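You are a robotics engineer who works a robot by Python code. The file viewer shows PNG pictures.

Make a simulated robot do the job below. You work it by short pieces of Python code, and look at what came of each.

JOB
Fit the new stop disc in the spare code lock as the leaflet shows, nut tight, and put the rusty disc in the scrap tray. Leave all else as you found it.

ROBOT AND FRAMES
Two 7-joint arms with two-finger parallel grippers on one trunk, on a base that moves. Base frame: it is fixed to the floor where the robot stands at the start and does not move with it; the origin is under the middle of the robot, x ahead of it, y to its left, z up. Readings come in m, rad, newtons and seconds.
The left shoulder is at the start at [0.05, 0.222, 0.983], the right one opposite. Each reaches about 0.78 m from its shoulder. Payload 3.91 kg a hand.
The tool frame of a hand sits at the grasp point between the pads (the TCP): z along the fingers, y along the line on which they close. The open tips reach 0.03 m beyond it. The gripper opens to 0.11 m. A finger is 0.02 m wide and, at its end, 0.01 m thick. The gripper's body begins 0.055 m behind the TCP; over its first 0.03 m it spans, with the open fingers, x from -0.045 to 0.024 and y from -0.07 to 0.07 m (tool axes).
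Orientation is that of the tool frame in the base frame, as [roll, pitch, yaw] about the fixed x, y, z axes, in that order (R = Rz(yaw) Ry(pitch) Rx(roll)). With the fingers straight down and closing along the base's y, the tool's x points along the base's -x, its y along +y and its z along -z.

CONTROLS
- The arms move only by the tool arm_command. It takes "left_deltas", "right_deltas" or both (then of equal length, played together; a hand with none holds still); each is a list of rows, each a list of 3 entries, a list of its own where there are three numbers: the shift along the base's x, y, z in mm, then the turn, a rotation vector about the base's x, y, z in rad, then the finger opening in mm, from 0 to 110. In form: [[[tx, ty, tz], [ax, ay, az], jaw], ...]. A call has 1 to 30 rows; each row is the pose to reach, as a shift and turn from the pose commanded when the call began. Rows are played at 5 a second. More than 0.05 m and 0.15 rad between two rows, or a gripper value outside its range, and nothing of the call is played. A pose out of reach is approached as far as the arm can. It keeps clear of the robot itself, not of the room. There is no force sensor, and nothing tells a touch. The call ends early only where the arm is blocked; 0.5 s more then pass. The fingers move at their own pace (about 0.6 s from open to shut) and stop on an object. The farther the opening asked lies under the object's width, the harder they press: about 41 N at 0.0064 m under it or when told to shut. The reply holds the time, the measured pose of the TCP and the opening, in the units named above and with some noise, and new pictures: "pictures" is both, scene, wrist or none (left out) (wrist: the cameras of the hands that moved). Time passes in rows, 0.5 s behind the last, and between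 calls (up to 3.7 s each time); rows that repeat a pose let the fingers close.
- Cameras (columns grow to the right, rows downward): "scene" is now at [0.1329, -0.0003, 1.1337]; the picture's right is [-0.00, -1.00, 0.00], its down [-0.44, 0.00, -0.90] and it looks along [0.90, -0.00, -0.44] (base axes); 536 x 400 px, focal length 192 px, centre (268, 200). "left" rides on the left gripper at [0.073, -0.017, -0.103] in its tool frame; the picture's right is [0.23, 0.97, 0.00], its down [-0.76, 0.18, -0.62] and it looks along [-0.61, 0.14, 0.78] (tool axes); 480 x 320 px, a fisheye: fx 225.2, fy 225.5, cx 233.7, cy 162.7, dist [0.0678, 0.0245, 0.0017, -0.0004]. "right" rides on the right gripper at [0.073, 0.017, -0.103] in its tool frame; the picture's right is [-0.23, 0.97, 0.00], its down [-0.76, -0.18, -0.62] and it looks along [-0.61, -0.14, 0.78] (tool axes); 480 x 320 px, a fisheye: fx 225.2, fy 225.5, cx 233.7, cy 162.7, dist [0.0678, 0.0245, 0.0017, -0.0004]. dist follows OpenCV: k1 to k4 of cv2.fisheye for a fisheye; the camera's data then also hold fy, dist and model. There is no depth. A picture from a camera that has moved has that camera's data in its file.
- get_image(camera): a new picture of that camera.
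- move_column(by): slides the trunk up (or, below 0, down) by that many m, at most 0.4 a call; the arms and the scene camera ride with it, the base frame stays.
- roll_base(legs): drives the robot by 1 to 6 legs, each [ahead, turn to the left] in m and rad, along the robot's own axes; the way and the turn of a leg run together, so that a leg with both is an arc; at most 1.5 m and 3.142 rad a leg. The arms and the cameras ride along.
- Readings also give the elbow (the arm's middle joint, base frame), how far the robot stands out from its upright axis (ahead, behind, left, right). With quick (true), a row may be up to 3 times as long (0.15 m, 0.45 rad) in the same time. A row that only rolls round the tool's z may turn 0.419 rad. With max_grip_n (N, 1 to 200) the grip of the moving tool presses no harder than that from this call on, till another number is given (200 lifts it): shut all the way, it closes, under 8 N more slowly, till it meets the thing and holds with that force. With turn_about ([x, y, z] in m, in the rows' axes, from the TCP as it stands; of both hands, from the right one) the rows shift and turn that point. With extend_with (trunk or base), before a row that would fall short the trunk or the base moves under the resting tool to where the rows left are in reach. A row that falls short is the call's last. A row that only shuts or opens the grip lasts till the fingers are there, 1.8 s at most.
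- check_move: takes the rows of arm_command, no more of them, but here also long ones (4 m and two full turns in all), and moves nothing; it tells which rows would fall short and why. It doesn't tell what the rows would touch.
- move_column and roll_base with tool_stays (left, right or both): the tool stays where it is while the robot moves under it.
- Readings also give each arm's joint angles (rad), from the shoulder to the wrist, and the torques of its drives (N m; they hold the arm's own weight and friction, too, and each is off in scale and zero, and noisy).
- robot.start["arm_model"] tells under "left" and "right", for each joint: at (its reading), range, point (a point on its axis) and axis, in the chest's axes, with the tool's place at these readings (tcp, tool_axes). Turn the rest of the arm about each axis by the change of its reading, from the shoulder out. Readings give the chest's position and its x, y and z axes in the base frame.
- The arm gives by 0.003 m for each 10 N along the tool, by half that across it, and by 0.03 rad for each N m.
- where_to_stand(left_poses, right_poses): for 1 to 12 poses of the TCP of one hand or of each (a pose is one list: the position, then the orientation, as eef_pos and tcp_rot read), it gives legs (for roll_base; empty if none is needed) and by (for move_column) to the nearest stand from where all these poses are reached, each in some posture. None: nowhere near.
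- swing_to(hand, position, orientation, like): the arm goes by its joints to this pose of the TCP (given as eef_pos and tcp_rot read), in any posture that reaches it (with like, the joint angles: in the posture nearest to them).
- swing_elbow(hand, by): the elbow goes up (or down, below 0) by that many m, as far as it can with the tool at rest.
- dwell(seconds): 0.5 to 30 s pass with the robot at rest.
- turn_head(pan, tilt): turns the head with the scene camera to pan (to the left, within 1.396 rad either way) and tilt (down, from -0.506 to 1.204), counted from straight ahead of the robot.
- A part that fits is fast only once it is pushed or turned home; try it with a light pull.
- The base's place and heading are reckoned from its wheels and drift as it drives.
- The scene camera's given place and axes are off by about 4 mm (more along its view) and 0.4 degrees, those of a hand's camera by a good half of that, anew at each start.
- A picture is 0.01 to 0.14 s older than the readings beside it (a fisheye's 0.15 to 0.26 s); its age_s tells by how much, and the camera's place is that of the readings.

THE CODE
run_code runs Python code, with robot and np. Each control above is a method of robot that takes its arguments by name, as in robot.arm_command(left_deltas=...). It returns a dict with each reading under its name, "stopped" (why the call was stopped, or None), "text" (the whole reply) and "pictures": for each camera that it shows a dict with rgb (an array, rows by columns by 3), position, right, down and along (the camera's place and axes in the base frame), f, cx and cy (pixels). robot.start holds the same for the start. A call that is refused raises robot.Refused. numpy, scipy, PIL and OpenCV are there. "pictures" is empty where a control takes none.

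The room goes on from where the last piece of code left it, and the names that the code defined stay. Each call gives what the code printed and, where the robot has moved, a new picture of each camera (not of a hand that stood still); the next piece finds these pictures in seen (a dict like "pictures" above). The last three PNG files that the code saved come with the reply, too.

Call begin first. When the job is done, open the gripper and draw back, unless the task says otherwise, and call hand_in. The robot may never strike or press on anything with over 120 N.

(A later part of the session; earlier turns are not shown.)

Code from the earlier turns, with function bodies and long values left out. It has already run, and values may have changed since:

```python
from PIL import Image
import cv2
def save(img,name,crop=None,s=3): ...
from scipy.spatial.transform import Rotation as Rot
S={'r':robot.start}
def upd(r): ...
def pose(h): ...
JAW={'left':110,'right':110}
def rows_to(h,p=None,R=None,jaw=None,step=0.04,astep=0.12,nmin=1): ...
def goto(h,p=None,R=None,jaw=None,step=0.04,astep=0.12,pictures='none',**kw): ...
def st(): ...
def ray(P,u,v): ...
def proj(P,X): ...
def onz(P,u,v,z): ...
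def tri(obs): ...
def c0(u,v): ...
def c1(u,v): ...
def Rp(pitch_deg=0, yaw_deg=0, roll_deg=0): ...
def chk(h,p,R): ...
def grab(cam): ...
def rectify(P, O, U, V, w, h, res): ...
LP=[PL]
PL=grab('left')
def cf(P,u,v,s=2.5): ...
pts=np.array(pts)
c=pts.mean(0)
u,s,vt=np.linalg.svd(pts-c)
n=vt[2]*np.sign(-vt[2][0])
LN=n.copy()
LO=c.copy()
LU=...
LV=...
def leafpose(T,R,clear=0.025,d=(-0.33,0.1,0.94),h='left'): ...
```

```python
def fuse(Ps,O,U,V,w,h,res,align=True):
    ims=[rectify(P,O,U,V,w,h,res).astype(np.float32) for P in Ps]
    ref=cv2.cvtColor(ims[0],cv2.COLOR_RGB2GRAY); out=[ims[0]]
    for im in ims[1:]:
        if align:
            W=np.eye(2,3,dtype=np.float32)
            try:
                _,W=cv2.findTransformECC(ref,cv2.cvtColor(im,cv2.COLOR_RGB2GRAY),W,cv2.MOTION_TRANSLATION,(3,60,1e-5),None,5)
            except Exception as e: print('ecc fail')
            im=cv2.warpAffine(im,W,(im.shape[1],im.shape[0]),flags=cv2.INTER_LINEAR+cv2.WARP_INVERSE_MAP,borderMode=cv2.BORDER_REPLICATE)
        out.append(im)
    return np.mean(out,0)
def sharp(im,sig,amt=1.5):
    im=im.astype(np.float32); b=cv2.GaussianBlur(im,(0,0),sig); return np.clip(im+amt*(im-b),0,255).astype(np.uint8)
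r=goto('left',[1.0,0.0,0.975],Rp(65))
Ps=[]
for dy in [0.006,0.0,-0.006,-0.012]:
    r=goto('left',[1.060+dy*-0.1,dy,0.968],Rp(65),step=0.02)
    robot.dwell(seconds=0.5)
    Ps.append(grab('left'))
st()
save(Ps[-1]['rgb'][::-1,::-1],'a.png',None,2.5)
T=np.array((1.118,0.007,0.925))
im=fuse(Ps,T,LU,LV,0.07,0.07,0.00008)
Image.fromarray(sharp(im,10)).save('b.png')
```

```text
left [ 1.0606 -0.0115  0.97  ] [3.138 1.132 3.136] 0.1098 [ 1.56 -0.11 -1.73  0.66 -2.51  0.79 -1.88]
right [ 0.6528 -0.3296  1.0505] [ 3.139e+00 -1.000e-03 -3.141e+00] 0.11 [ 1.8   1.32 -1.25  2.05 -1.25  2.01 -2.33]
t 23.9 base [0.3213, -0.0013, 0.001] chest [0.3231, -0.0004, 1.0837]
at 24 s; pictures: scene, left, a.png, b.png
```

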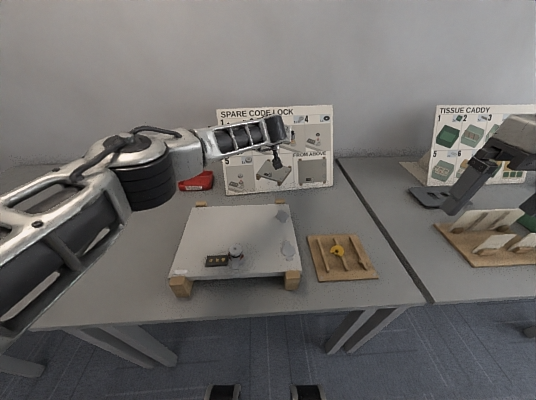

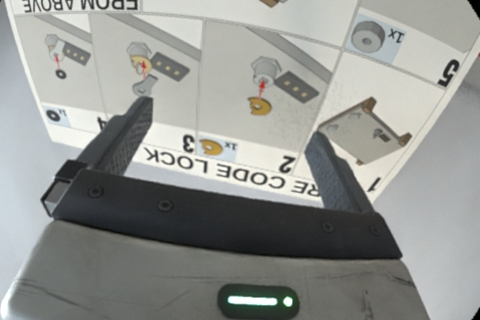

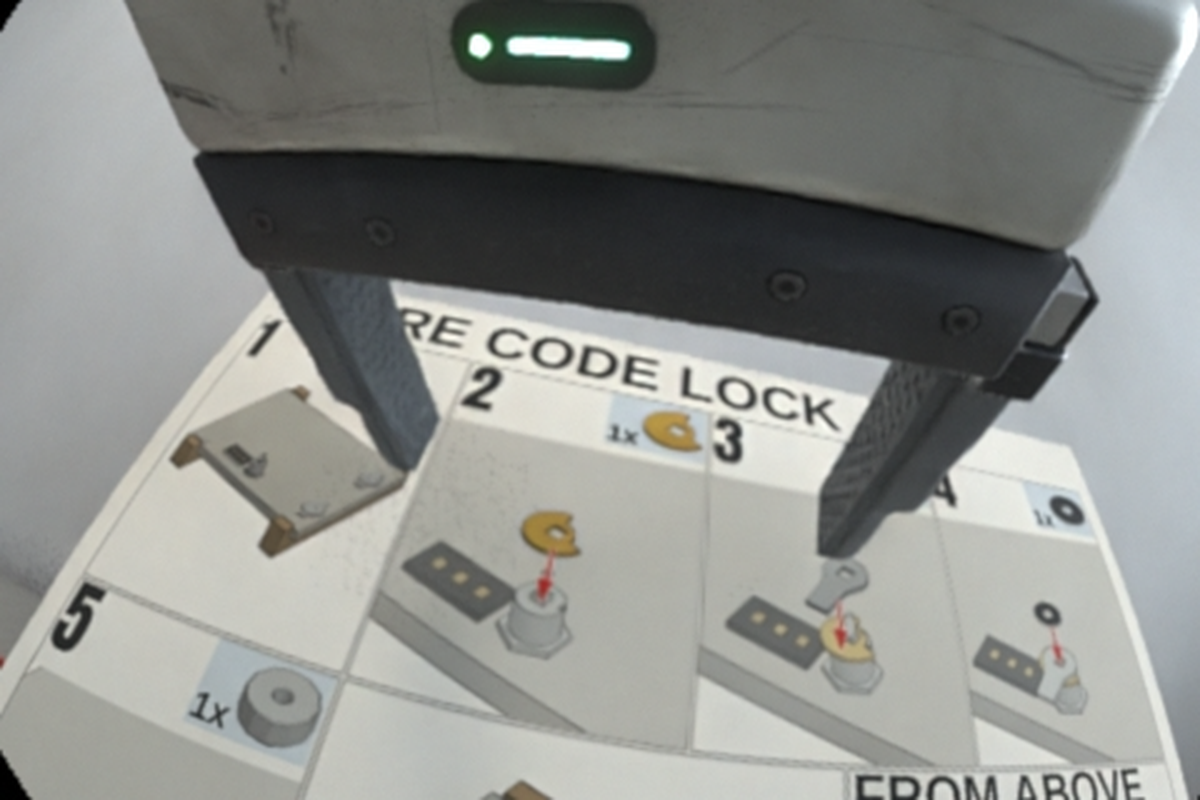

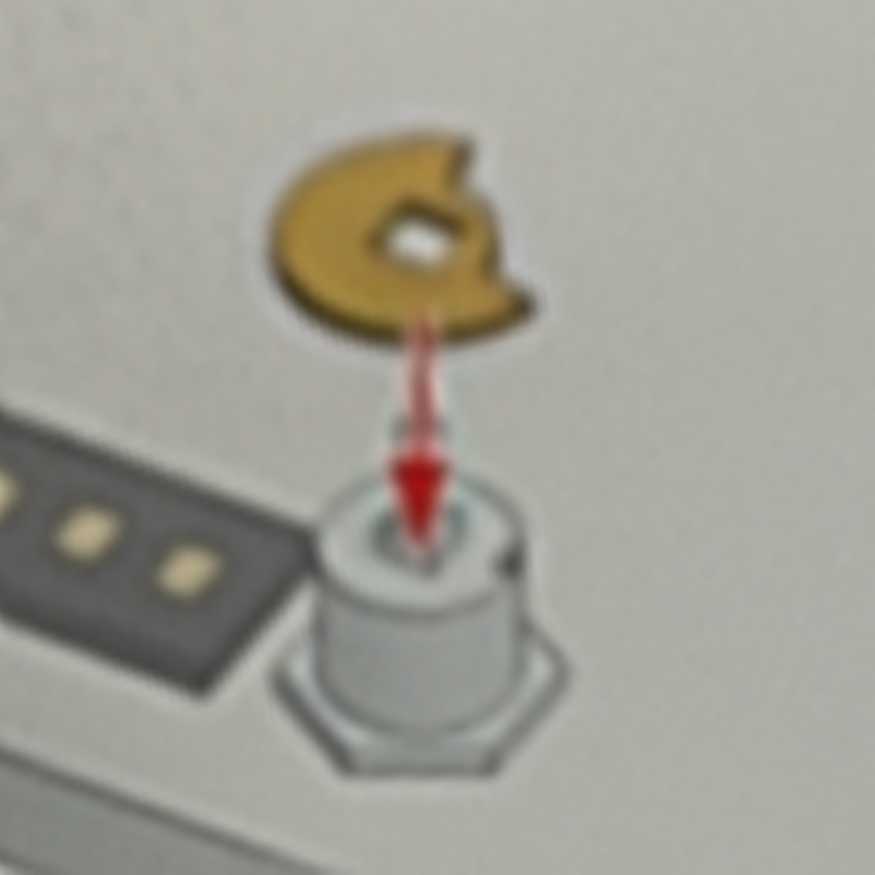

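```python
LP+=Ps
Ps=[]
for dy in [-0.06,-0.066,-0.072]:
    r=goto('left',[1.045,dy,0.965],Rp(65,-5),step=0.02)
    robot.dwell(seconds=0.5)
    Ps.append(grab('left'))
st()
LP+=Ps
save(Ps[-1]['rgb'][::-1,::-1],'a.png',None,2.5)
T=np.array((1.118,0.007,0.925))+LU*0.098
im=fuse(Ps,T-LV*0.015,LU,LV,0.11,0.11,0.00012)
Image.fromarray(sharp(im,8)).save('b.png')
```

```text
left [ 1.0449 -0.0715  0.9649] [3.138 1.133 3.051] 0.1098 [ 1.54 -0.25 -1.73  0.54 -2.48  0.74 -1.92]
right [ 0.6535 -0.3308  1.0496] [ 3.139e+00 -1.000e-03 -3.141e+00] 0.11 [ 1.8   1.32 -1.25  2.05 -1.25  2.01 -2.33]
t 27.8 base [0.3213, -0.0013, 0.001] chest [0.3232, -0.0002, 1.0837]
at 28 s; pictures: scene, left, a.png, b.png
```

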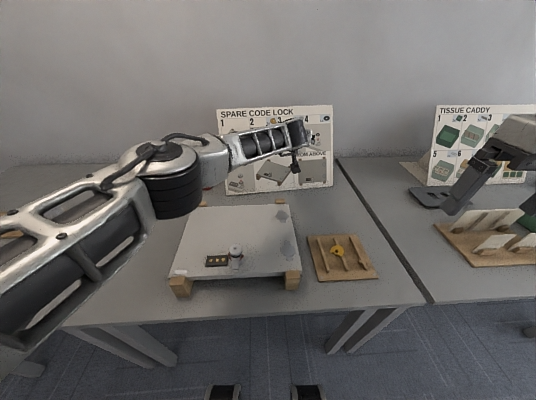

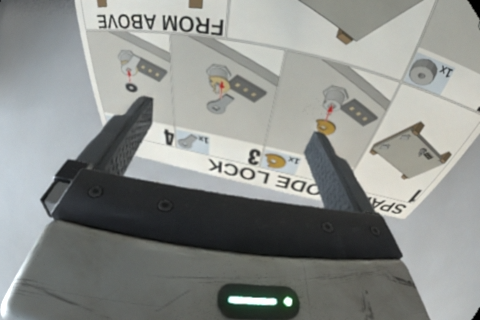

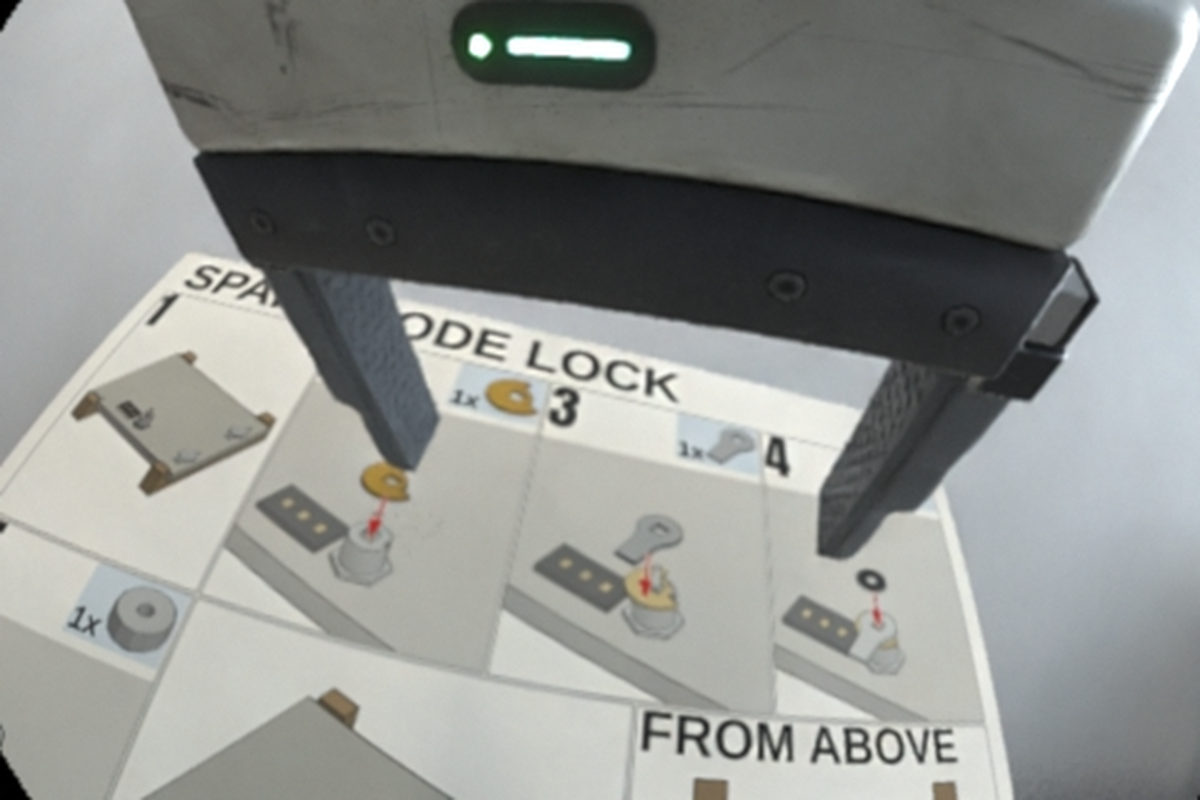

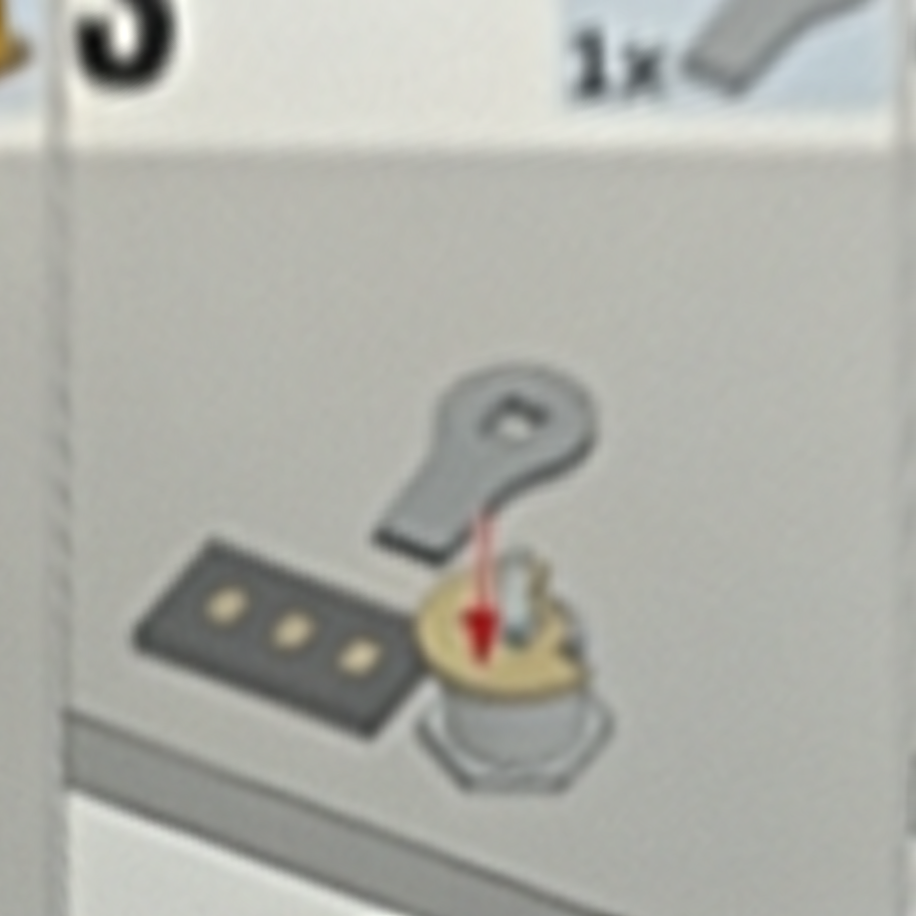

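```python
r=goto('left',[0.93,0.0,0.99],Rp(50))
r=goto('left',[0.72,0.075,0.98],Rp(0))
r=goto('left',[0.70,0.075,0.915],Rp(0)); st()
robot.dwell(seconds=0.5)
K=[grab('left')]
save(K[-1]['rgb'][::-1,::-1],'a.png',None,2.5)
def top(P,c,z,w=0.1,res=0.0001,h=None):
    return rectify(P,[c[0],c[1],z],[0,-1,0],[-1,0,0],w,h or w,res)
Image.fromarray(top(K[-1],(0.709,0.075),0.85)).save('b.png')
```

```text
left [0.7016 0.0738 0.9147] [ 3.14  -0.004  3.141] 0.1098 [ 1.56  0.52 -1.49  1.95 -1.54  1.65 -1.72]
right [ 0.6534 -0.3308  1.0497] [ 3.139e+00 -1.000e-03 -3.141e+00] 0.11 [ 1.8   1.31 -1.25  2.05 -1.25  2.01 -2.32]
t 32.3 base [0.3213, -0.0013, 0.001] chest [0.3231, -0.0002, 1.0832]
at 33 s; pictures: scene, left, a.png, b.png
```

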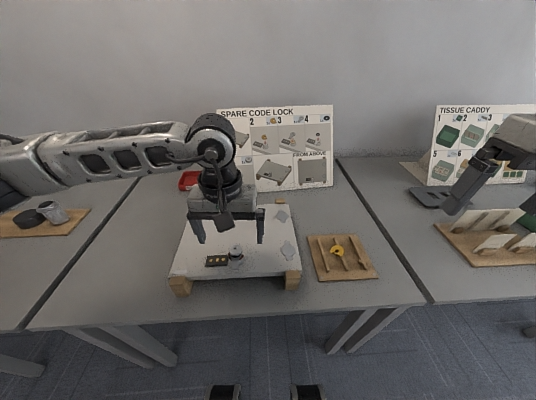

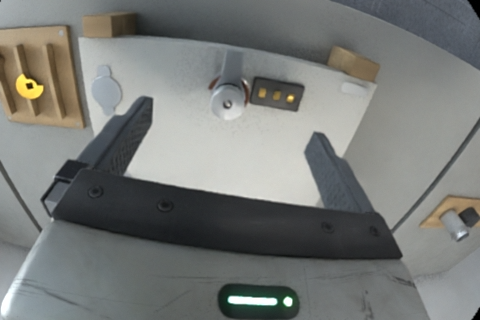

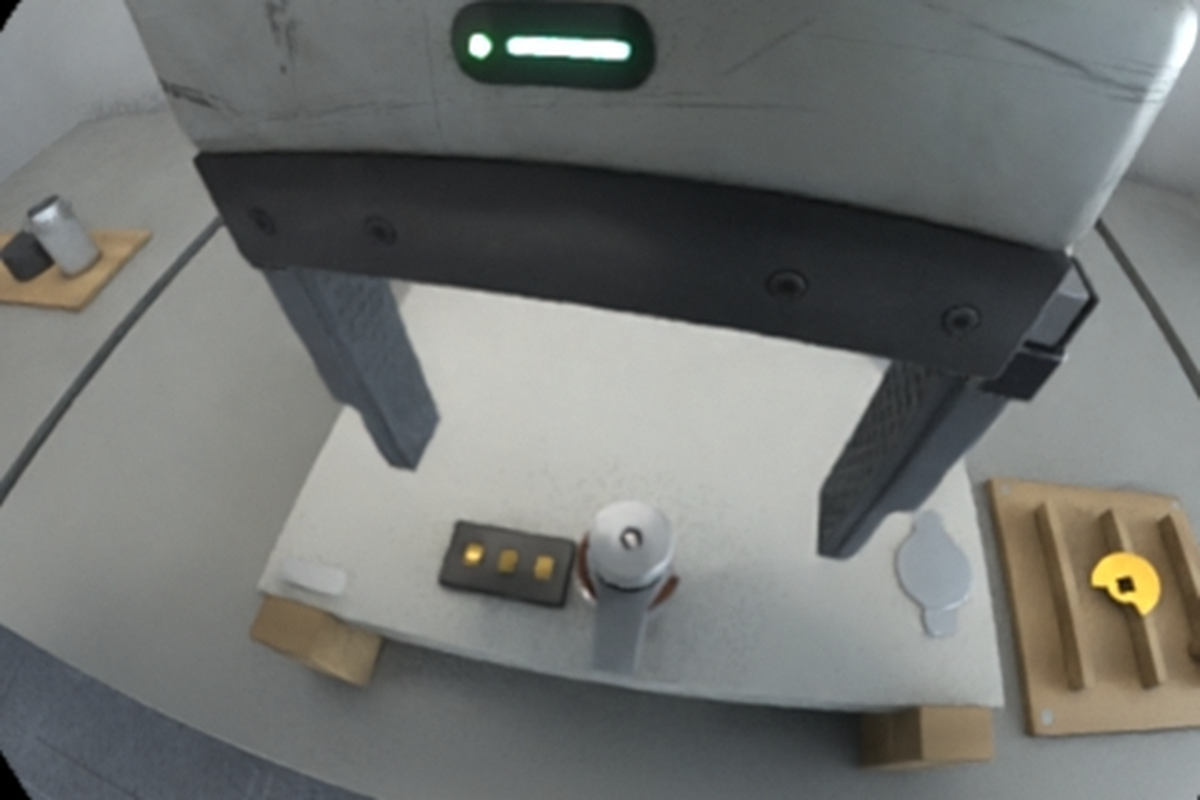

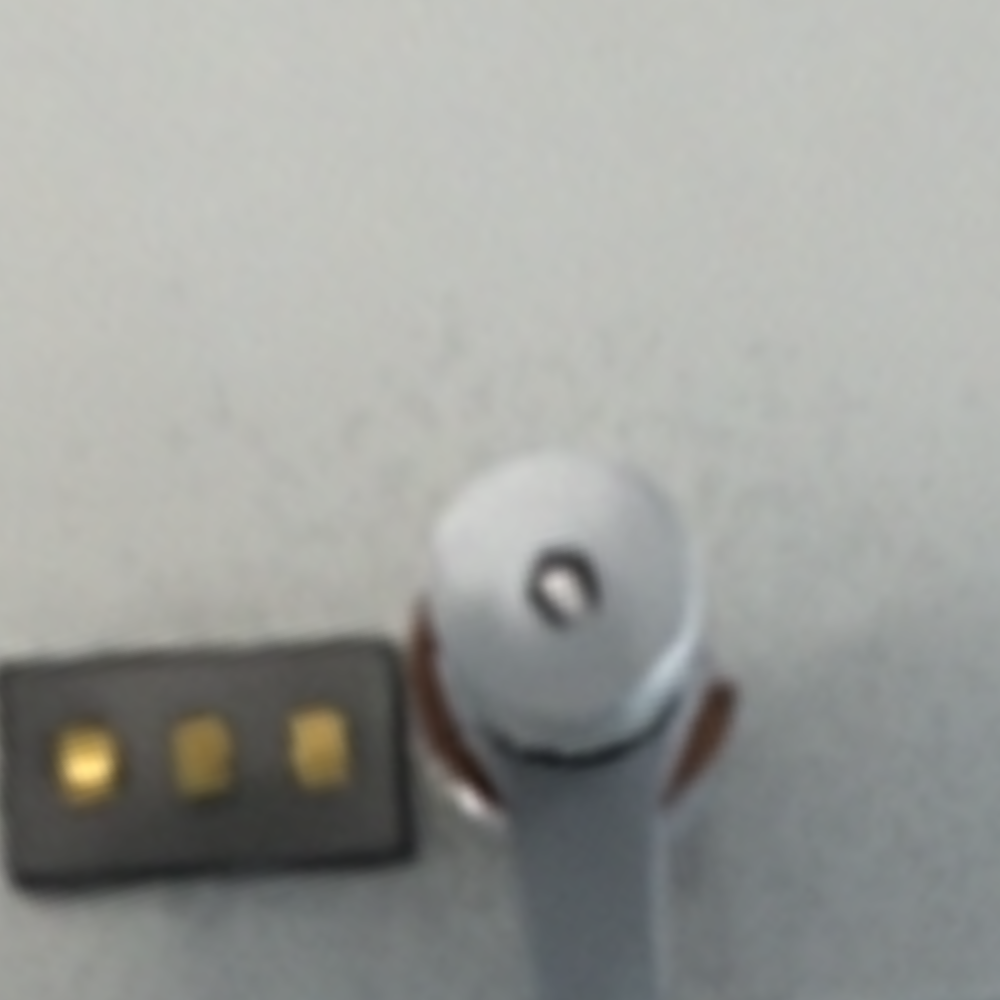

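```python
def shot(h,n=3,wait=0.5):
    # picture with averaged pose readings
    rr=upd(robot.dwell(seconds=wait))
    ps=[];qs=[];ims=[];pos=[];ax=[]
    for i in range(n):
        r=robot.get_image(camera=h); P=r['pictures'][h]
        ims.append(P['rgb'].astype(np.float32)); pos.append(P['position']); ax.append([P['right'],P['down'],P['along']])
        if h+'_eef_pos' in r:
            ps.append(r[h+'_eef_pos']); qs.append(r[h+'_tcp_rot'])
    if not ps: ps=[rr[h+'_eef_pos']]; qs=[rr[h+'_tcp_rot']]
    Q=dict(P); Q['rgb']=np.clip(np.mean(ims,0)+0.5,0,255).astype(np.uint8)
    Q['position']=np.mean(pos,0); a=np.mean(ax,0); Q['right'],Q['down'],Q['along']=a
    Q['tcp']=np.mean(ps,0); Q['R']=Rot.from_euler('xyz',qs).mean(); Q['h']=h
    Q['ps']=np.array(ps); Q['poss']=np.array(pos)
    return Q
Q=shot('left',6); print(Q['ps'],Q['poss'])
print(Q['R'].inv().apply(Q['position']-Q['tcp']), Q['R'].inv().apply([Q['right'],Q['down'],Q['along']]))
for i in range(5):
    r=upd(robot.dwell(seconds=0.5)); print(r['left_eef_pos'],r['left_tcp_rot'],r['left_finger_gap'],r['left_joint torques'],r['time_s'])
```

```text
[[0.702  0.0737 0.9151]] [[0.6283 0.0571 1.0177]
 [0.6283 0.0571 1.0177]
 [0.6283 0.0571 1.0177]
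 [0.6283 0.0571 1.0177]
 [0.6283 0.0571 1.0177]
 [0.6283 0.0571 1.0177]]
[ 0.07409996 -0.016602   -0.10231119] [[ 2.28780337e-01  9.73464661e-01  1.16531547e-05]
 [-7.61709629e-01  1.79106554e-01 -6.22578905e-01]
 [-6.06150268e-01  1.42438651e-01  7.82539752e-01]]
[0.7019, 0.0736, 0.9151] [-3.142, -0.004, 3.141] 0.1098 [9.73, -0.3, 9.58, 0.29, -0.01, 0.0, -0.12] 33.8
[0.7019, 0.0736, 0.9151] [-3.142, -0.004, 3.141] 0.1098 [9.73, 0.09, 9.36, 0.08, -0.05, -0.04, -0.13] 34.4
[0.7019, 0.0736, 0.9151] [-3.142, -0.004, 3.141] 0.1098 [9.79, -0.12, 9.23, 0.09, 0.0, -0.06, -0.07] 34.9
[0.7019, 0.0737, 0.9151] [-3.142, -0.004, 3.141] 0.1098 [9.69, 0.05, 9.45, 0.32, -0.01, -0.03, -0.14] 35.4
[0.7019, 0.0737, 0.9151] [-3.142, -0.004, 3.141] 0.1098 [9.61, -0.18, 9.46, -0.19, 0.04, -0.08, -0.09] 35.9
at 36 s; pictures: scene
```

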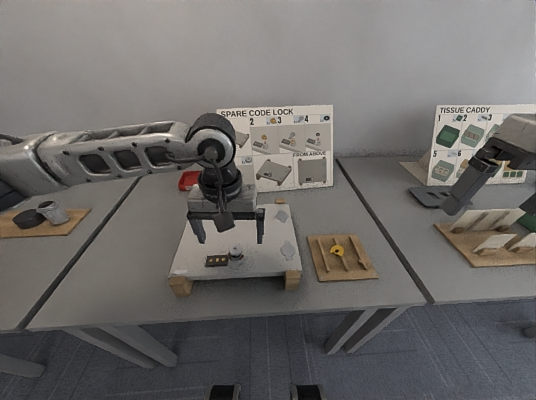

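```python
def perr(h,p,R):
    p0,R0=pose(h); return np.array(p)-p0,(R*R0.inv()).as_rotvec()
def fine(h,p,R,n=4,tol=0.0004,atol=0.004,verbose=False,gain=1.0):
    for i in range(n):
        dp,rv=perr(h,p,R)
        if verbose: print('err',(dp*1000).round(2),rv.round(4))
        if np.linalg.norm(dp)<tol and np.linalg.norm(rv)<atol: break
        upd(robot.arm_command(**{h+'_deltas':[[list(dp*1000*gain),list(rv*gain),JAW[h]]]*2},pictures='none'))
    dp,rv=perr(h,p,R)
    if verbose: print('end',(dp*1000).round(2),rv.round(4))
    return dp,rv
def shot(h,n=2,wait=0.5):
    rr=upd(robot.dwell(seconds=wait))
    ims=[]
    for i in range(n):
        r=robot.get_image(camera=h); P=r['pictures'][h]; ims.append(P['rgb'].astype(np.float32))
    Q=dict(P); Q['rgb']=np.clip(np.mean(ims,0)+0.5,0,255).astype(np.uint8); Q['h']=h
    if h!='scene':
        Q['tcp']=np.array(rr[h+'_eef_pos']); Q['R']=Rot.from_euler('xyz',rr[h+'_tcp_rot']); Q['q']=np.array(rr[h+'_joint angles'])
    return Q
def roll_to(h,p,R,dirn):
    # turn about the vertical in a given direction
    pass
K=[Q]
fine('left',[0.70,0.075,0.915],Rp(0),verbose=True)
for p,roll in [([0.709,0.075,0.915],-55),([0.709,0.075,0.915],0),([0.709,0.075,0.915],60),([0.709,0.075,0.915],120),([0.709,0.075,0.915],180),([0.709,0.075,0.915],240)]:
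    r=goto('left',p,Rp(0,0,roll),astep=0.14)
    Q=shot('left'); K.append(Q)
    print(roll,Q['tcp'],Q['q'].round(2),Q['R'].inv().apply(Q['position']-Q['tcp']).round(4))
def sheet(ims,cols,name):
    h,w=ims[0].shape[:2]; rows=int(np.ceil(len(ims)/cols)); out=np.zeros((rows*h,cols*w,3),np.uint8)
    for i,im in enumerate(ims): out[(i//cols)*h:(i//cols+1)*h,(i%cols)*w:(i%cols+1)*w]=im
    Image.fromarray(out).save(name)
sheet([top(P,(0.703,0.085),0.85,0.1,0.00022) for P in K[1:]],3,'a.png')
```

```text
err [-1.9  1.3 -0.1] [-0.0004 -0.004   0.0006]
err [ 0.1 -1.   0.6] [-0.0004 -0.004   0.0006]
err [-0.1  1.4 -0.5] [-0.0006  0.003   0.0004]
err [ 0.9 -0.1  0.6] [-0.0006  0.005   0.0004]
end [ 0.6 -0.2  0.6] [-0.0006 -0.006   0.0006]
-55 [0.7092 0.0758 0.9162] [ 1.55  0.52 -1.47  1.92 -1.56  1.66 -2.7 ] [ 0.0735 -0.0173 -0.1019]
0 [0.7098 0.0753 0.9134] [ 1.56  0.53 -1.48  1.92 -1.55  1.65 -1.75] [ 0.0752 -0.0161 -0.105 ]
60 [0.7077 0.0755 0.9161] [ 1.57  0.52 -1.5   1.92 -1.55  1.64 -0.7 ] [ 0.073  -0.0179 -0.1029]
120 [0.7104 0.0742 0.9154] [ 1.56  0.52 -1.49  1.91 -1.55  1.65  0.35] [ 0.0734 -0.0162 -0.1014]
180 [0.7081 0.0738 0.9142] [ 1.57  0.52 -1.5   1.92 -1.55  1.64  1.4 ] [ 0.0727 -0.0193 -0.1034]
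240 [0.7099 0.0749 0.9154] [ 1.56  0.52 -1.51  1.92 -1.55  1.63  2.44] [ 0.0727 -0.0176 -0.1021]
at 52 s; pictures: scene, left, a.png
```

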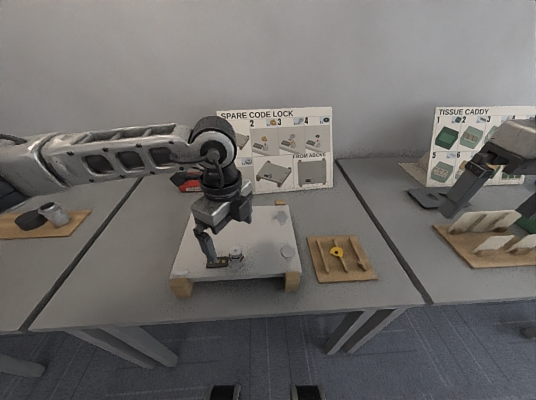

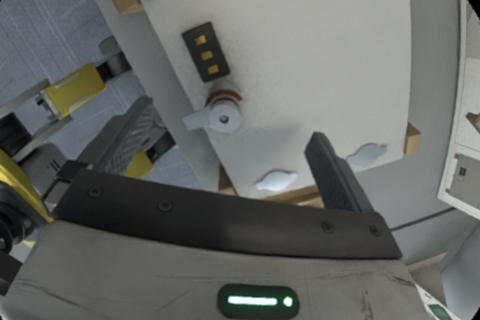

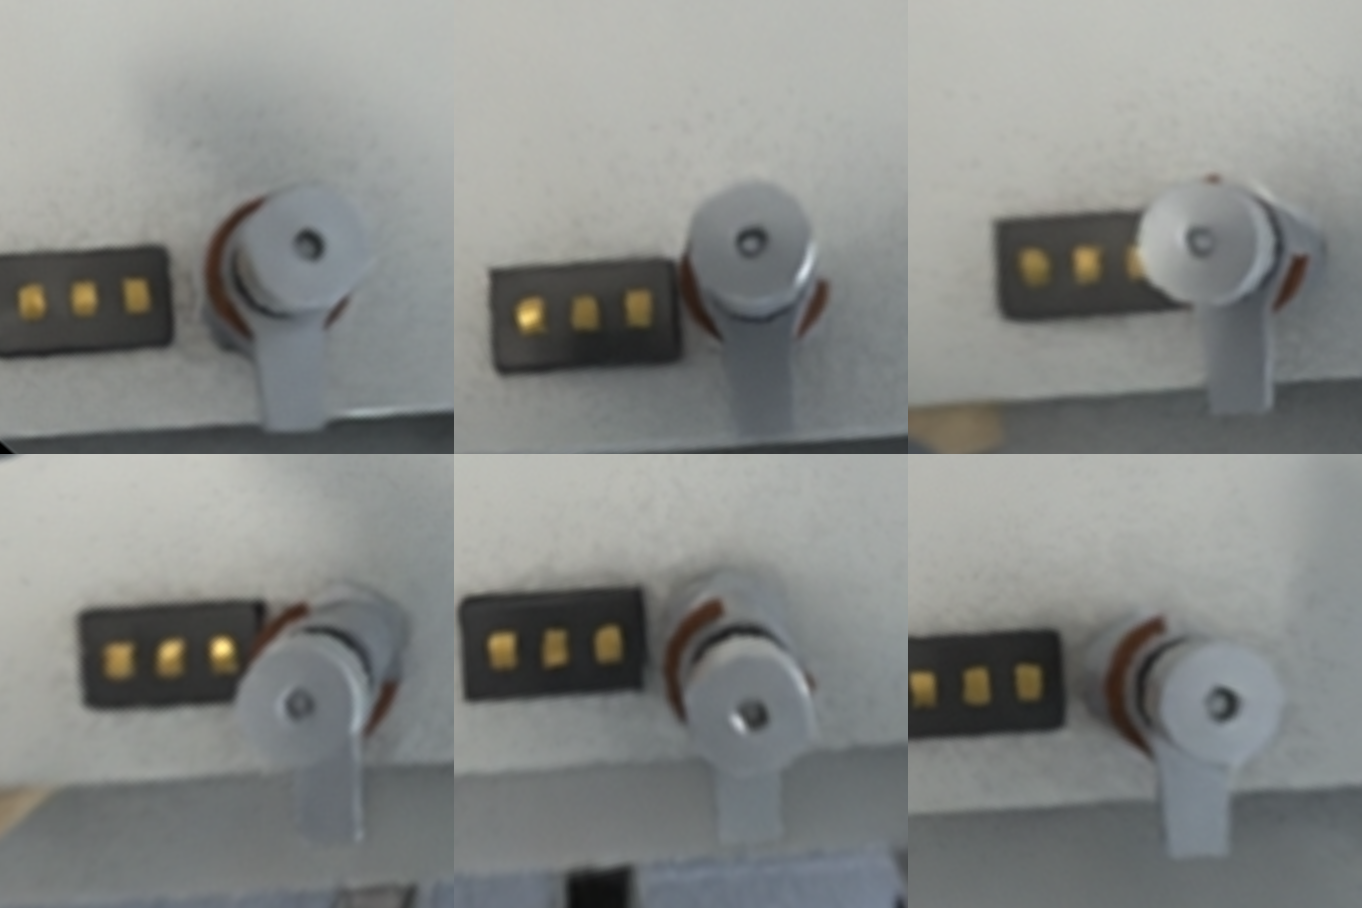

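```python
def camM(P):
    M=np.array([P['right'],P['down'],P['along']],float).T
    u,s,vt=np.linalg.svd(M); return u@vt
def fk(h,q,chest=None):
    m=robot.start['arm_model'][h]
    p=np.array(m['tcp'],float); A=np.array(m['tool_axes'],float).T
    for i in range(6,-1,-1):
        ax=np.array(m['axis'][i]); ax=ax/np.linalg.norm(ax); Rr=Rot.from_rotvec(ax*(q[i]-m['at'][i])).as_matrix(); o=np.array(m['point'][i])
        p=o+Rr@(p-o); A=Rr@A
    return p+(np.array(S['r']['chest position']) if chest is None else chest),A
Ms=[(Q['R'].inv()*Rot.from_matrix(camM(Q))) for Q in K]
Mm=Rot.concatenate(Ms).mean()
print([np.round((m*Mm.inv()).as_rotvec()*1000,1) for m in Ms])
off=np.mean([Q['R'].inv().apply(Q['position']-Q['tcp']) for Q in K],0); print(off)
for Q in K[1:]:
    Rt=Rot.from_matrix(camM(Q))*Mm.inv()
    print(Q['tcp'],(Q['position']-Rt.apply([0.073,-0.017,-0.103])).round(4),fk('left',Q['q'])[0].round(4),Rt.apply([0,0,1]).round(4),Q['q'])
```

```text
[array([-0.3,  1. , -1.8]), array([-1.4, -0.1,  4.1]), array([-0.1, -0.7, -1. ]), array([ 1.7, -0.1, -0.8]), array([-0.6, -1.1,  2.6]), array([ 1.2,  0.2, -0.3]), array([-0.5,  0.8, -2.8])]
[ 0.07350145 -0.01729511 -0.10273746]
[0.7092 0.0758 0.9162] [0.7086 0.0759 0.9151] [0.7106 0.075  0.9232] [ 0.0053  0.0012 -1.    ] [ 1.552  0.525 -1.473  1.923 -1.56   1.66  -2.698]
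[0.7098 0.0753 0.9134] [0.7077 0.0763 0.9155] [0.7105 0.0744 0.9223] [-0.0043 -0.0055 -1.    ] [ 1.559  0.527 -1.484  1.92  -1.55   1.646 -1.751]
[0.7077 0.0755 0.9161] [0.7086 0.075  0.916 ] [0.709  0.0735 0.9214] [-2.1e-03  2.0e-04 -1.0e+00] [ 1.567  0.522 -1.496  1.922 -1.546  1.642 -0.695]
[0.7104 0.0742 0.9154] [0.71   0.0737 0.9139] [0.7109 0.0729 0.921 ] [-0.0022  0.0058 -1.    ] [ 1.564  0.515 -1.494  1.913 -1.552  1.649  0.346]
[0.7081 0.0738 0.9142] [0.7078 0.0762 0.9146] [0.7094 0.0736 0.9206] [-2.8e-03 -4.0e-04 -1.0e+00] [ 1.569  0.524 -1.501  1.922 -1.546  1.635  1.396]
[0.7099 0.0749 0.9154] [0.7095 0.0749 0.9145] [0.7103 0.0743 0.916 ] [-0.0032  0.0027 -1.    ] [ 1.564  0.524 -1.511  1.918 -1.553  1.628  2.445]
at 52 s; pictures: none, as the robot has not moved
```

```python
r=goto('left',[0.709,0.075,0.93],Rp(0,0,120),astep=0.14)
r=goto('left',[0.709,0.075,0.93],Rp(0,0,0),astep=0.14)
r=goto('right',[0.60,-0.42,1.05])
chk('left',[0.74,-0.177,0.86],Rp(0,0,0))
chk('left',[0.74,-0.177,0.82],Rp(0,0,0))
chk('left',[0.70,-0.23,0.82],Rp(0,0,0))
chk('left',[1.06,0.28,0.84],Rp(0,0,0))
chk('left',[1.06,0.28,0.84],Rp(30,0,0))
r=goto('left',[0.73,-0.15,0.93],Rp(0,0,0))
st()
TQ=[shot('left')]
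save(TQ[-1]['rgb'][::-1,::-1],'a.png',None,2.5)
Image.fromarray(top(TQ[-1],(0.735,-0.185),0.79,0.2,0.0002)).save('b.png')
```

```text
every row is in reach
every row is in reach
left hand would fall short: row 1 (row 1: joint 2 at its end (1 is at the shoulder); short by 0.04 m and 0.0 rad; no clear posture reaches the last pose from here; it does with the tool turned by [-0.262, 0.0, 0.0] rad about the base axes; with extend_with the robot looks for a place from which the rows are in reach)
left hand would fall short: row 1 (row 1: joint 7 at its end (1 is at the shoulder); short by 0.122 m and 0.0 rad; no clear posture reaches the last pose from here; it does with the base 0.2 m ahead and 0.0 to the left; with extend_with the robot looks for a place from which the rows are in reach)
left hand would fall short: row 1 (row 1: joint 7 at its end (1 is at the shoulder); short by 0.025 m and 0.017 rad; no clear posture reaches the last pose from here; it does with the base 0.1 m ahead and 0.0 to the left; with extend_with the robot looks for a place from which the rows are in reach)
left [ 0.7319 -0.149   0.9304] [ 3.137 -0.005  3.141] 0.1098 [ 1.57 -0.26 -1.48  1.11 -1.6   1.66 -1.77]
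right [ 0.6196 -0.3861  1.0485] [ 3.139e+00 -1.000e-03 -3.141e+00] 0.11 [ 1.78  1.54 -1.25  2.09 -1.28  2.02 -2.52]
t 61.7 base [0.3213, -0.0013, 0.001] chest [0.3234, -0.0005, 1.0957]
at 62 s; pictures: scene, right, left, a.png, b.png
```

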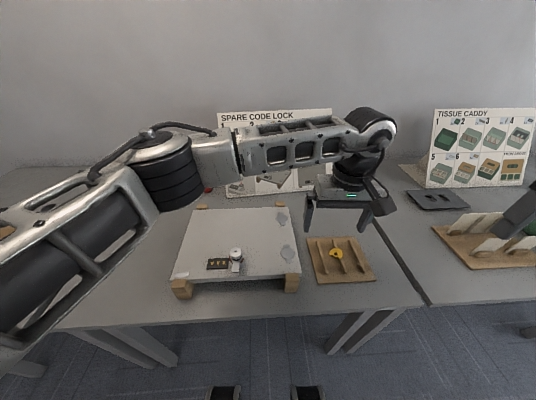

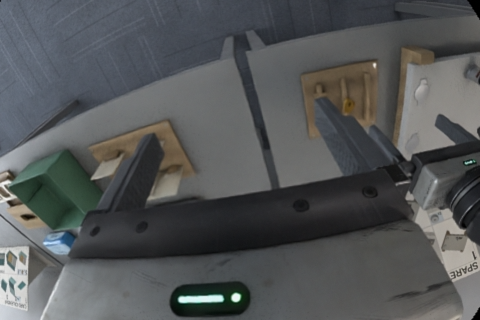

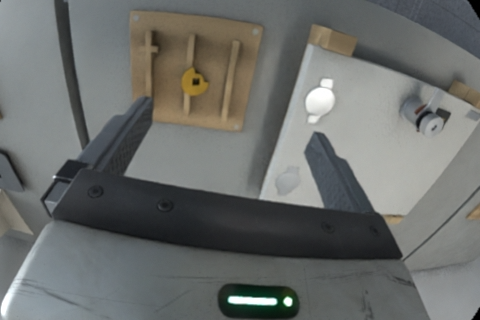

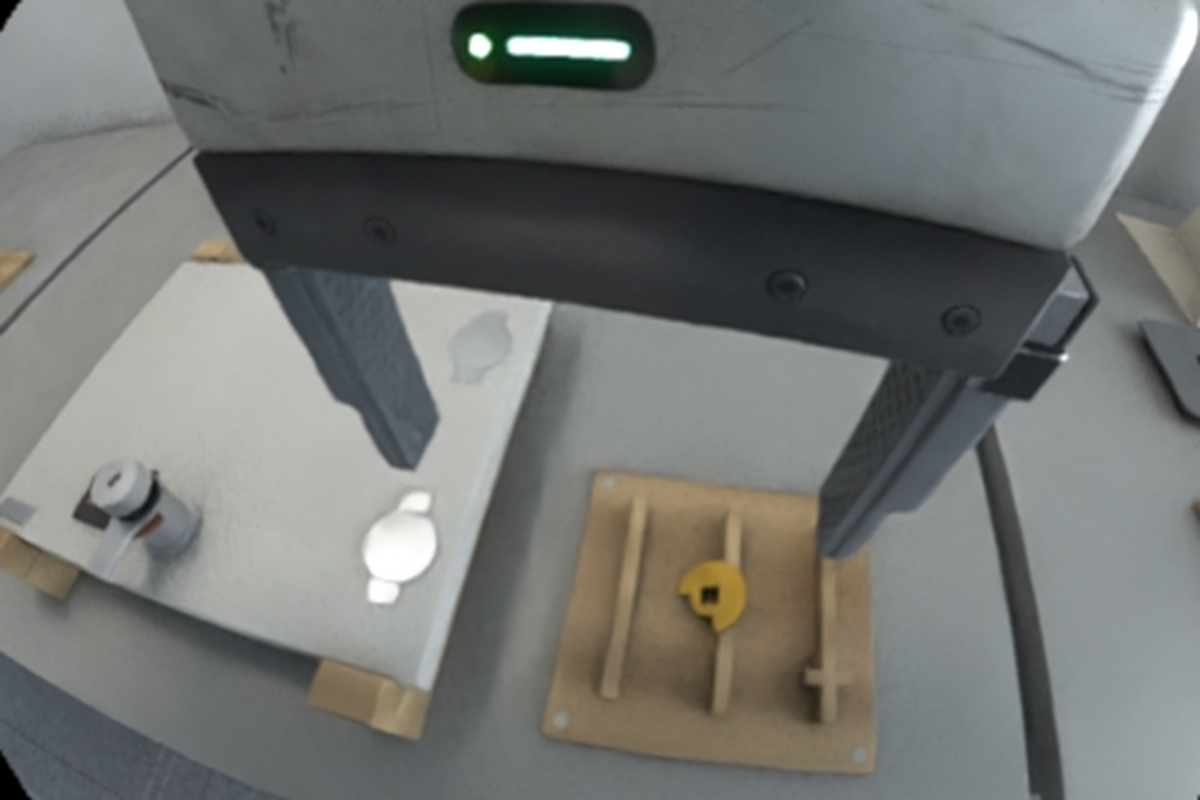

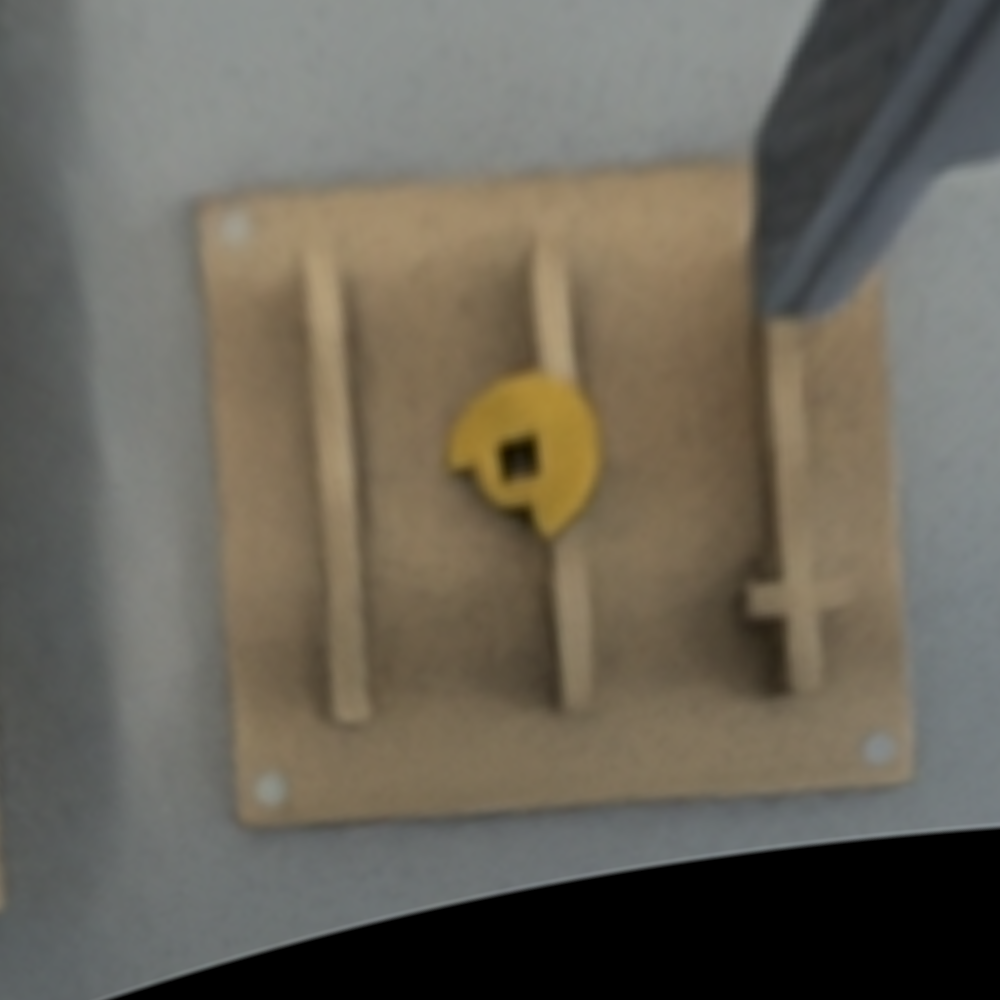

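```python
r=goto('left',[0.74,-0.175,0.86],Rp(0,0,0)); TQ.append(shot('left'))
r=goto('left',[0.74,-0.175,0.86],Rp(0,0,-60)); TQ.append(shot('left'))
r=goto('left',[0.74,-0.175,0.87],Rp(0,0,60)); TQ.append(shot('left'))
r=goto('left',[0.74,-0.175,0.87],Rp(0,0,135)); TQ.append(shot('left'))
st()
sheet([top(P,(0.738,-0.175),0.787,0.07,0.00015) for P in TQ],3,'a.png')
r=goto('left',[0.74,-0.15,0.97],Rp(0,0,60))
r=goto('left',[0.70,0.32,0.99],Rp(0,0,0))
def lookpose(h,T,R,dist,d):
    cam=np.array([0.073,-0.017 if h=='left' else 0.017,-0.103]); d=np.array(d)/np.linalg.norm(d)
    return np.array(T)-R.apply(cam+d*dist)
for pit,yaw in [(60,90),(60,60),(60,45),(60,120)]:
    R=Rp(pit,yaw); p=lookpose('right',[0.70,0.07,0.848],R,0.12,(-0.24,-0.05,0.97)); print(pit,yaw,p.round(3)); chk('right',p,R)
```

```text
left [ 0.7406 -0.1738  0.8706] [-3.139  0.    -0.791] 0.1098 [ 1.44 -0.38 -1.52  0.91 -1.73  1.57  0.49]
right [ 0.6195 -0.3863  1.0484] [ 3.139e+00 -1.000e-03 -3.141e+00] 0.11 [ 1.77  1.54 -1.25  2.09 -1.29  2.01 -2.53]
t 74.6 base [0.3213, -0.0013, 0.001] chest [0.3238, 0.0002, 1.0993]
60 90 [0.711 0.081 0.893]
right hand would fall short: row 1 (row 1: joint 7 at its end (1 is at the shoulder); short by 0.094 m and 0.349 rad; another posture of the arm reaches the last pose; with extend_with the robot looks for a place from which the rows are in reach)
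60 60 [0.715 0.074 0.893]
every row is in reach
60 45 [0.715 0.07  0.893]
right hand would fall short: row 1 (row 1: joint 4 at its end (1 is at the shoulder); short by 0.245 m and 0.646 rad; another posture of the arm reaches the last pose; with extend_with the robot looks for a place from which the rows are in reach)
60 120 [0.704 0.085 0.893]
right hand would fall short: row 1 (row 1: joint 7 at its end (1 is at the shoulder); short by 0.245 m and 1.1 rad; another posture of the arm reaches the last pose; with extend_with the robot looks for a place from which the rows are in reach)
at 80 s; pictures: scene, left, a.png
```

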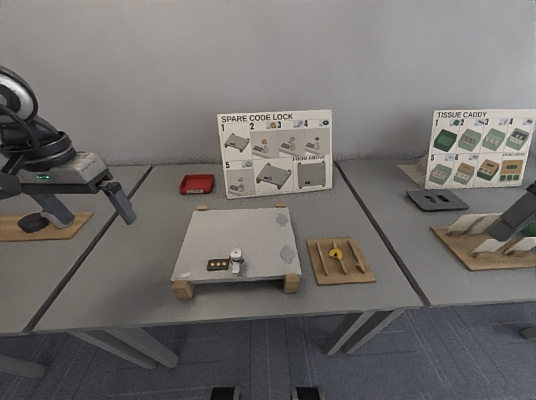

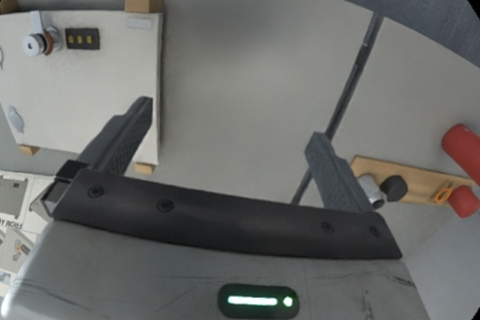

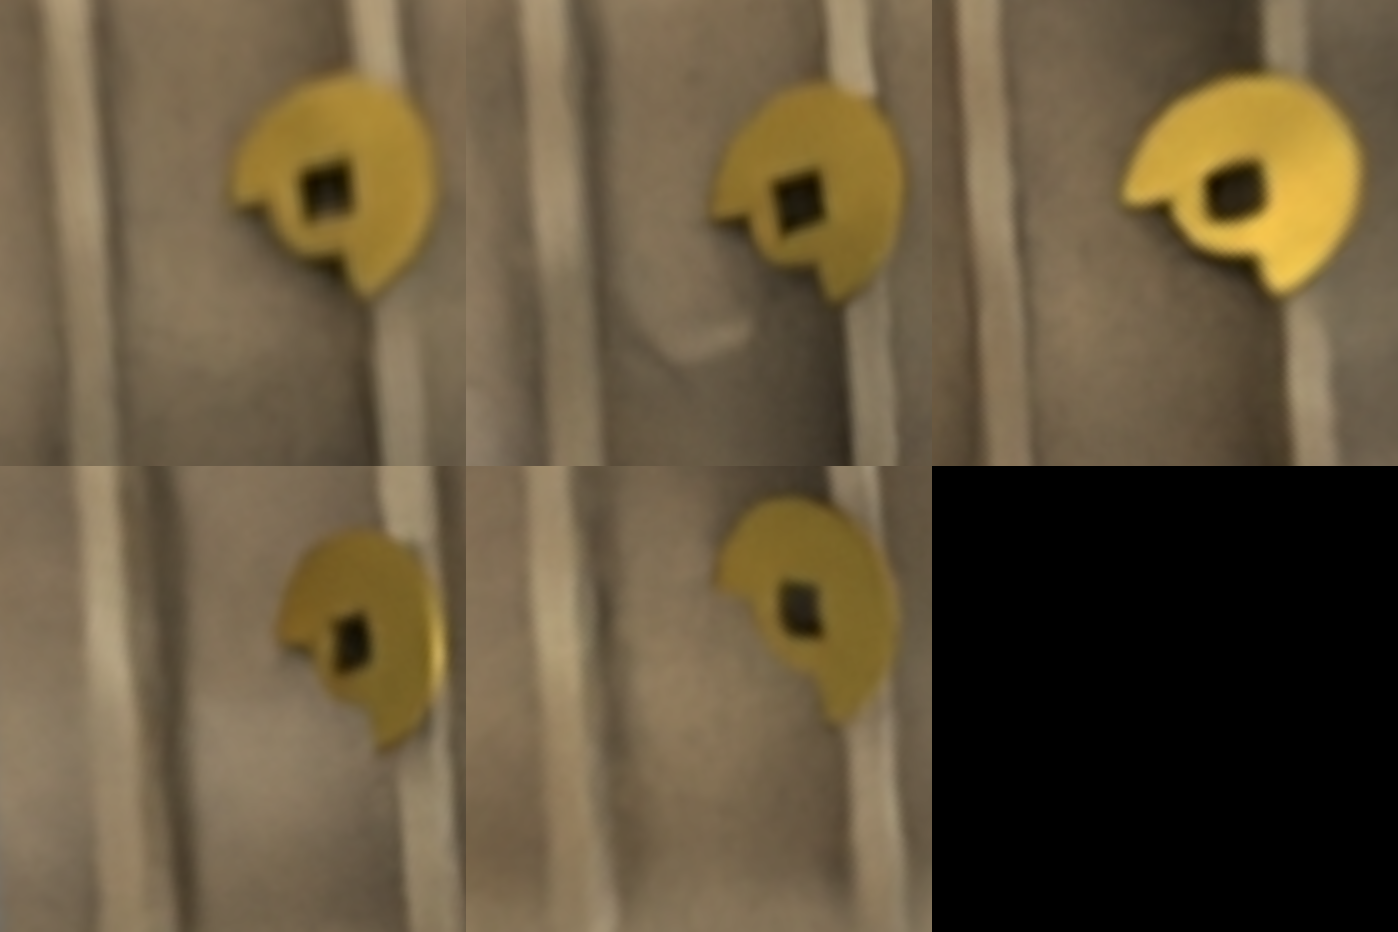

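```python
LC=np.array([0.6984,0.069,0.85])
R=Rp(60,60); p=lookpose('right',[0.698,0.069,0.848],R,0.12,(-0.24,-0.05,0.97))
r=goto('right',[0.68,-0.15,1.02],Rp(30,30)); st()
r=goto('right',p+[-0.02,-0.04,0.06],R); st()
r=goto('right',p,R,step=0.02); st()
RQ=[shot('right',3)]
save(RQ[-1]['rgb'][::-1,::-1],'a.png',None,2.5)
def side(P,c,w=0.08,res=0.0001,h=None):
    d=np.array(c)-P['position']; d[2]=0; d/=np.linalg.norm(d); U=np.array([d[1],-d[0],0])
    return rectify(P,c,U,[0,0,-1],w,h or w,res)
Image.fromarray(sharp(side(RQ[-1],[0.6984,0.069,0.84],0.1,0.0001,0.07),5,1)).save('b.png')
```

```text
left [0.7    0.3196 0.9901] [ 3.139e+00  1.000e-03 -3.138e+00] 0.1098 [ 1.56  1.24 -1.3   2.   -1.46  1.81 -2.37]
right [ 0.6814 -0.1504  1.0213] [-3.137  0.525 -2.612] 0.11 [ 1.65  1.06 -1.27  2.44 -1.67  1.44 -2.27]
t 81.9 base [0.3213, -0.0013, 0.001] chest [0.3225, -0.0009, 1.1035]
left [0.7001 0.3196 0.9901] [ 3.139e+00  1.000e-03 -3.138e+00] 0.1098 [ 1.61  1.24 -1.31  1.99 -1.44  1.83 -2.37]
right [0.6919 0.0322 0.9542] [ 3.138  1.043 -2.096] 0.11 [ 1.3   0.7  -1.48  2.34 -2.48  0.82 -2.31]
t 83.7 base [0.3213, -0.0013, 0.001] chest [0.3228, 0.001, 1.0926]
left [0.7001 0.3195 0.9901] [ 3.139e+00  1.000e-03 -3.138e+00] 0.1098 [ 1.61  1.24 -1.31  1.99 -1.44  1.83 -2.37]
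right [0.7134 0.0738 0.8918] [ 3.139  1.05  -2.1  ] 0.11 [ 1.14  0.54 -1.53  2.13 -2.68  0.76 -2.3 ]
t 85.0 base [0.3213, -0.0013, 0.001] chest [0.3228, 0.0009, 1.0925]
at 86 s; pictures: scene, right, a.png, b.png
```

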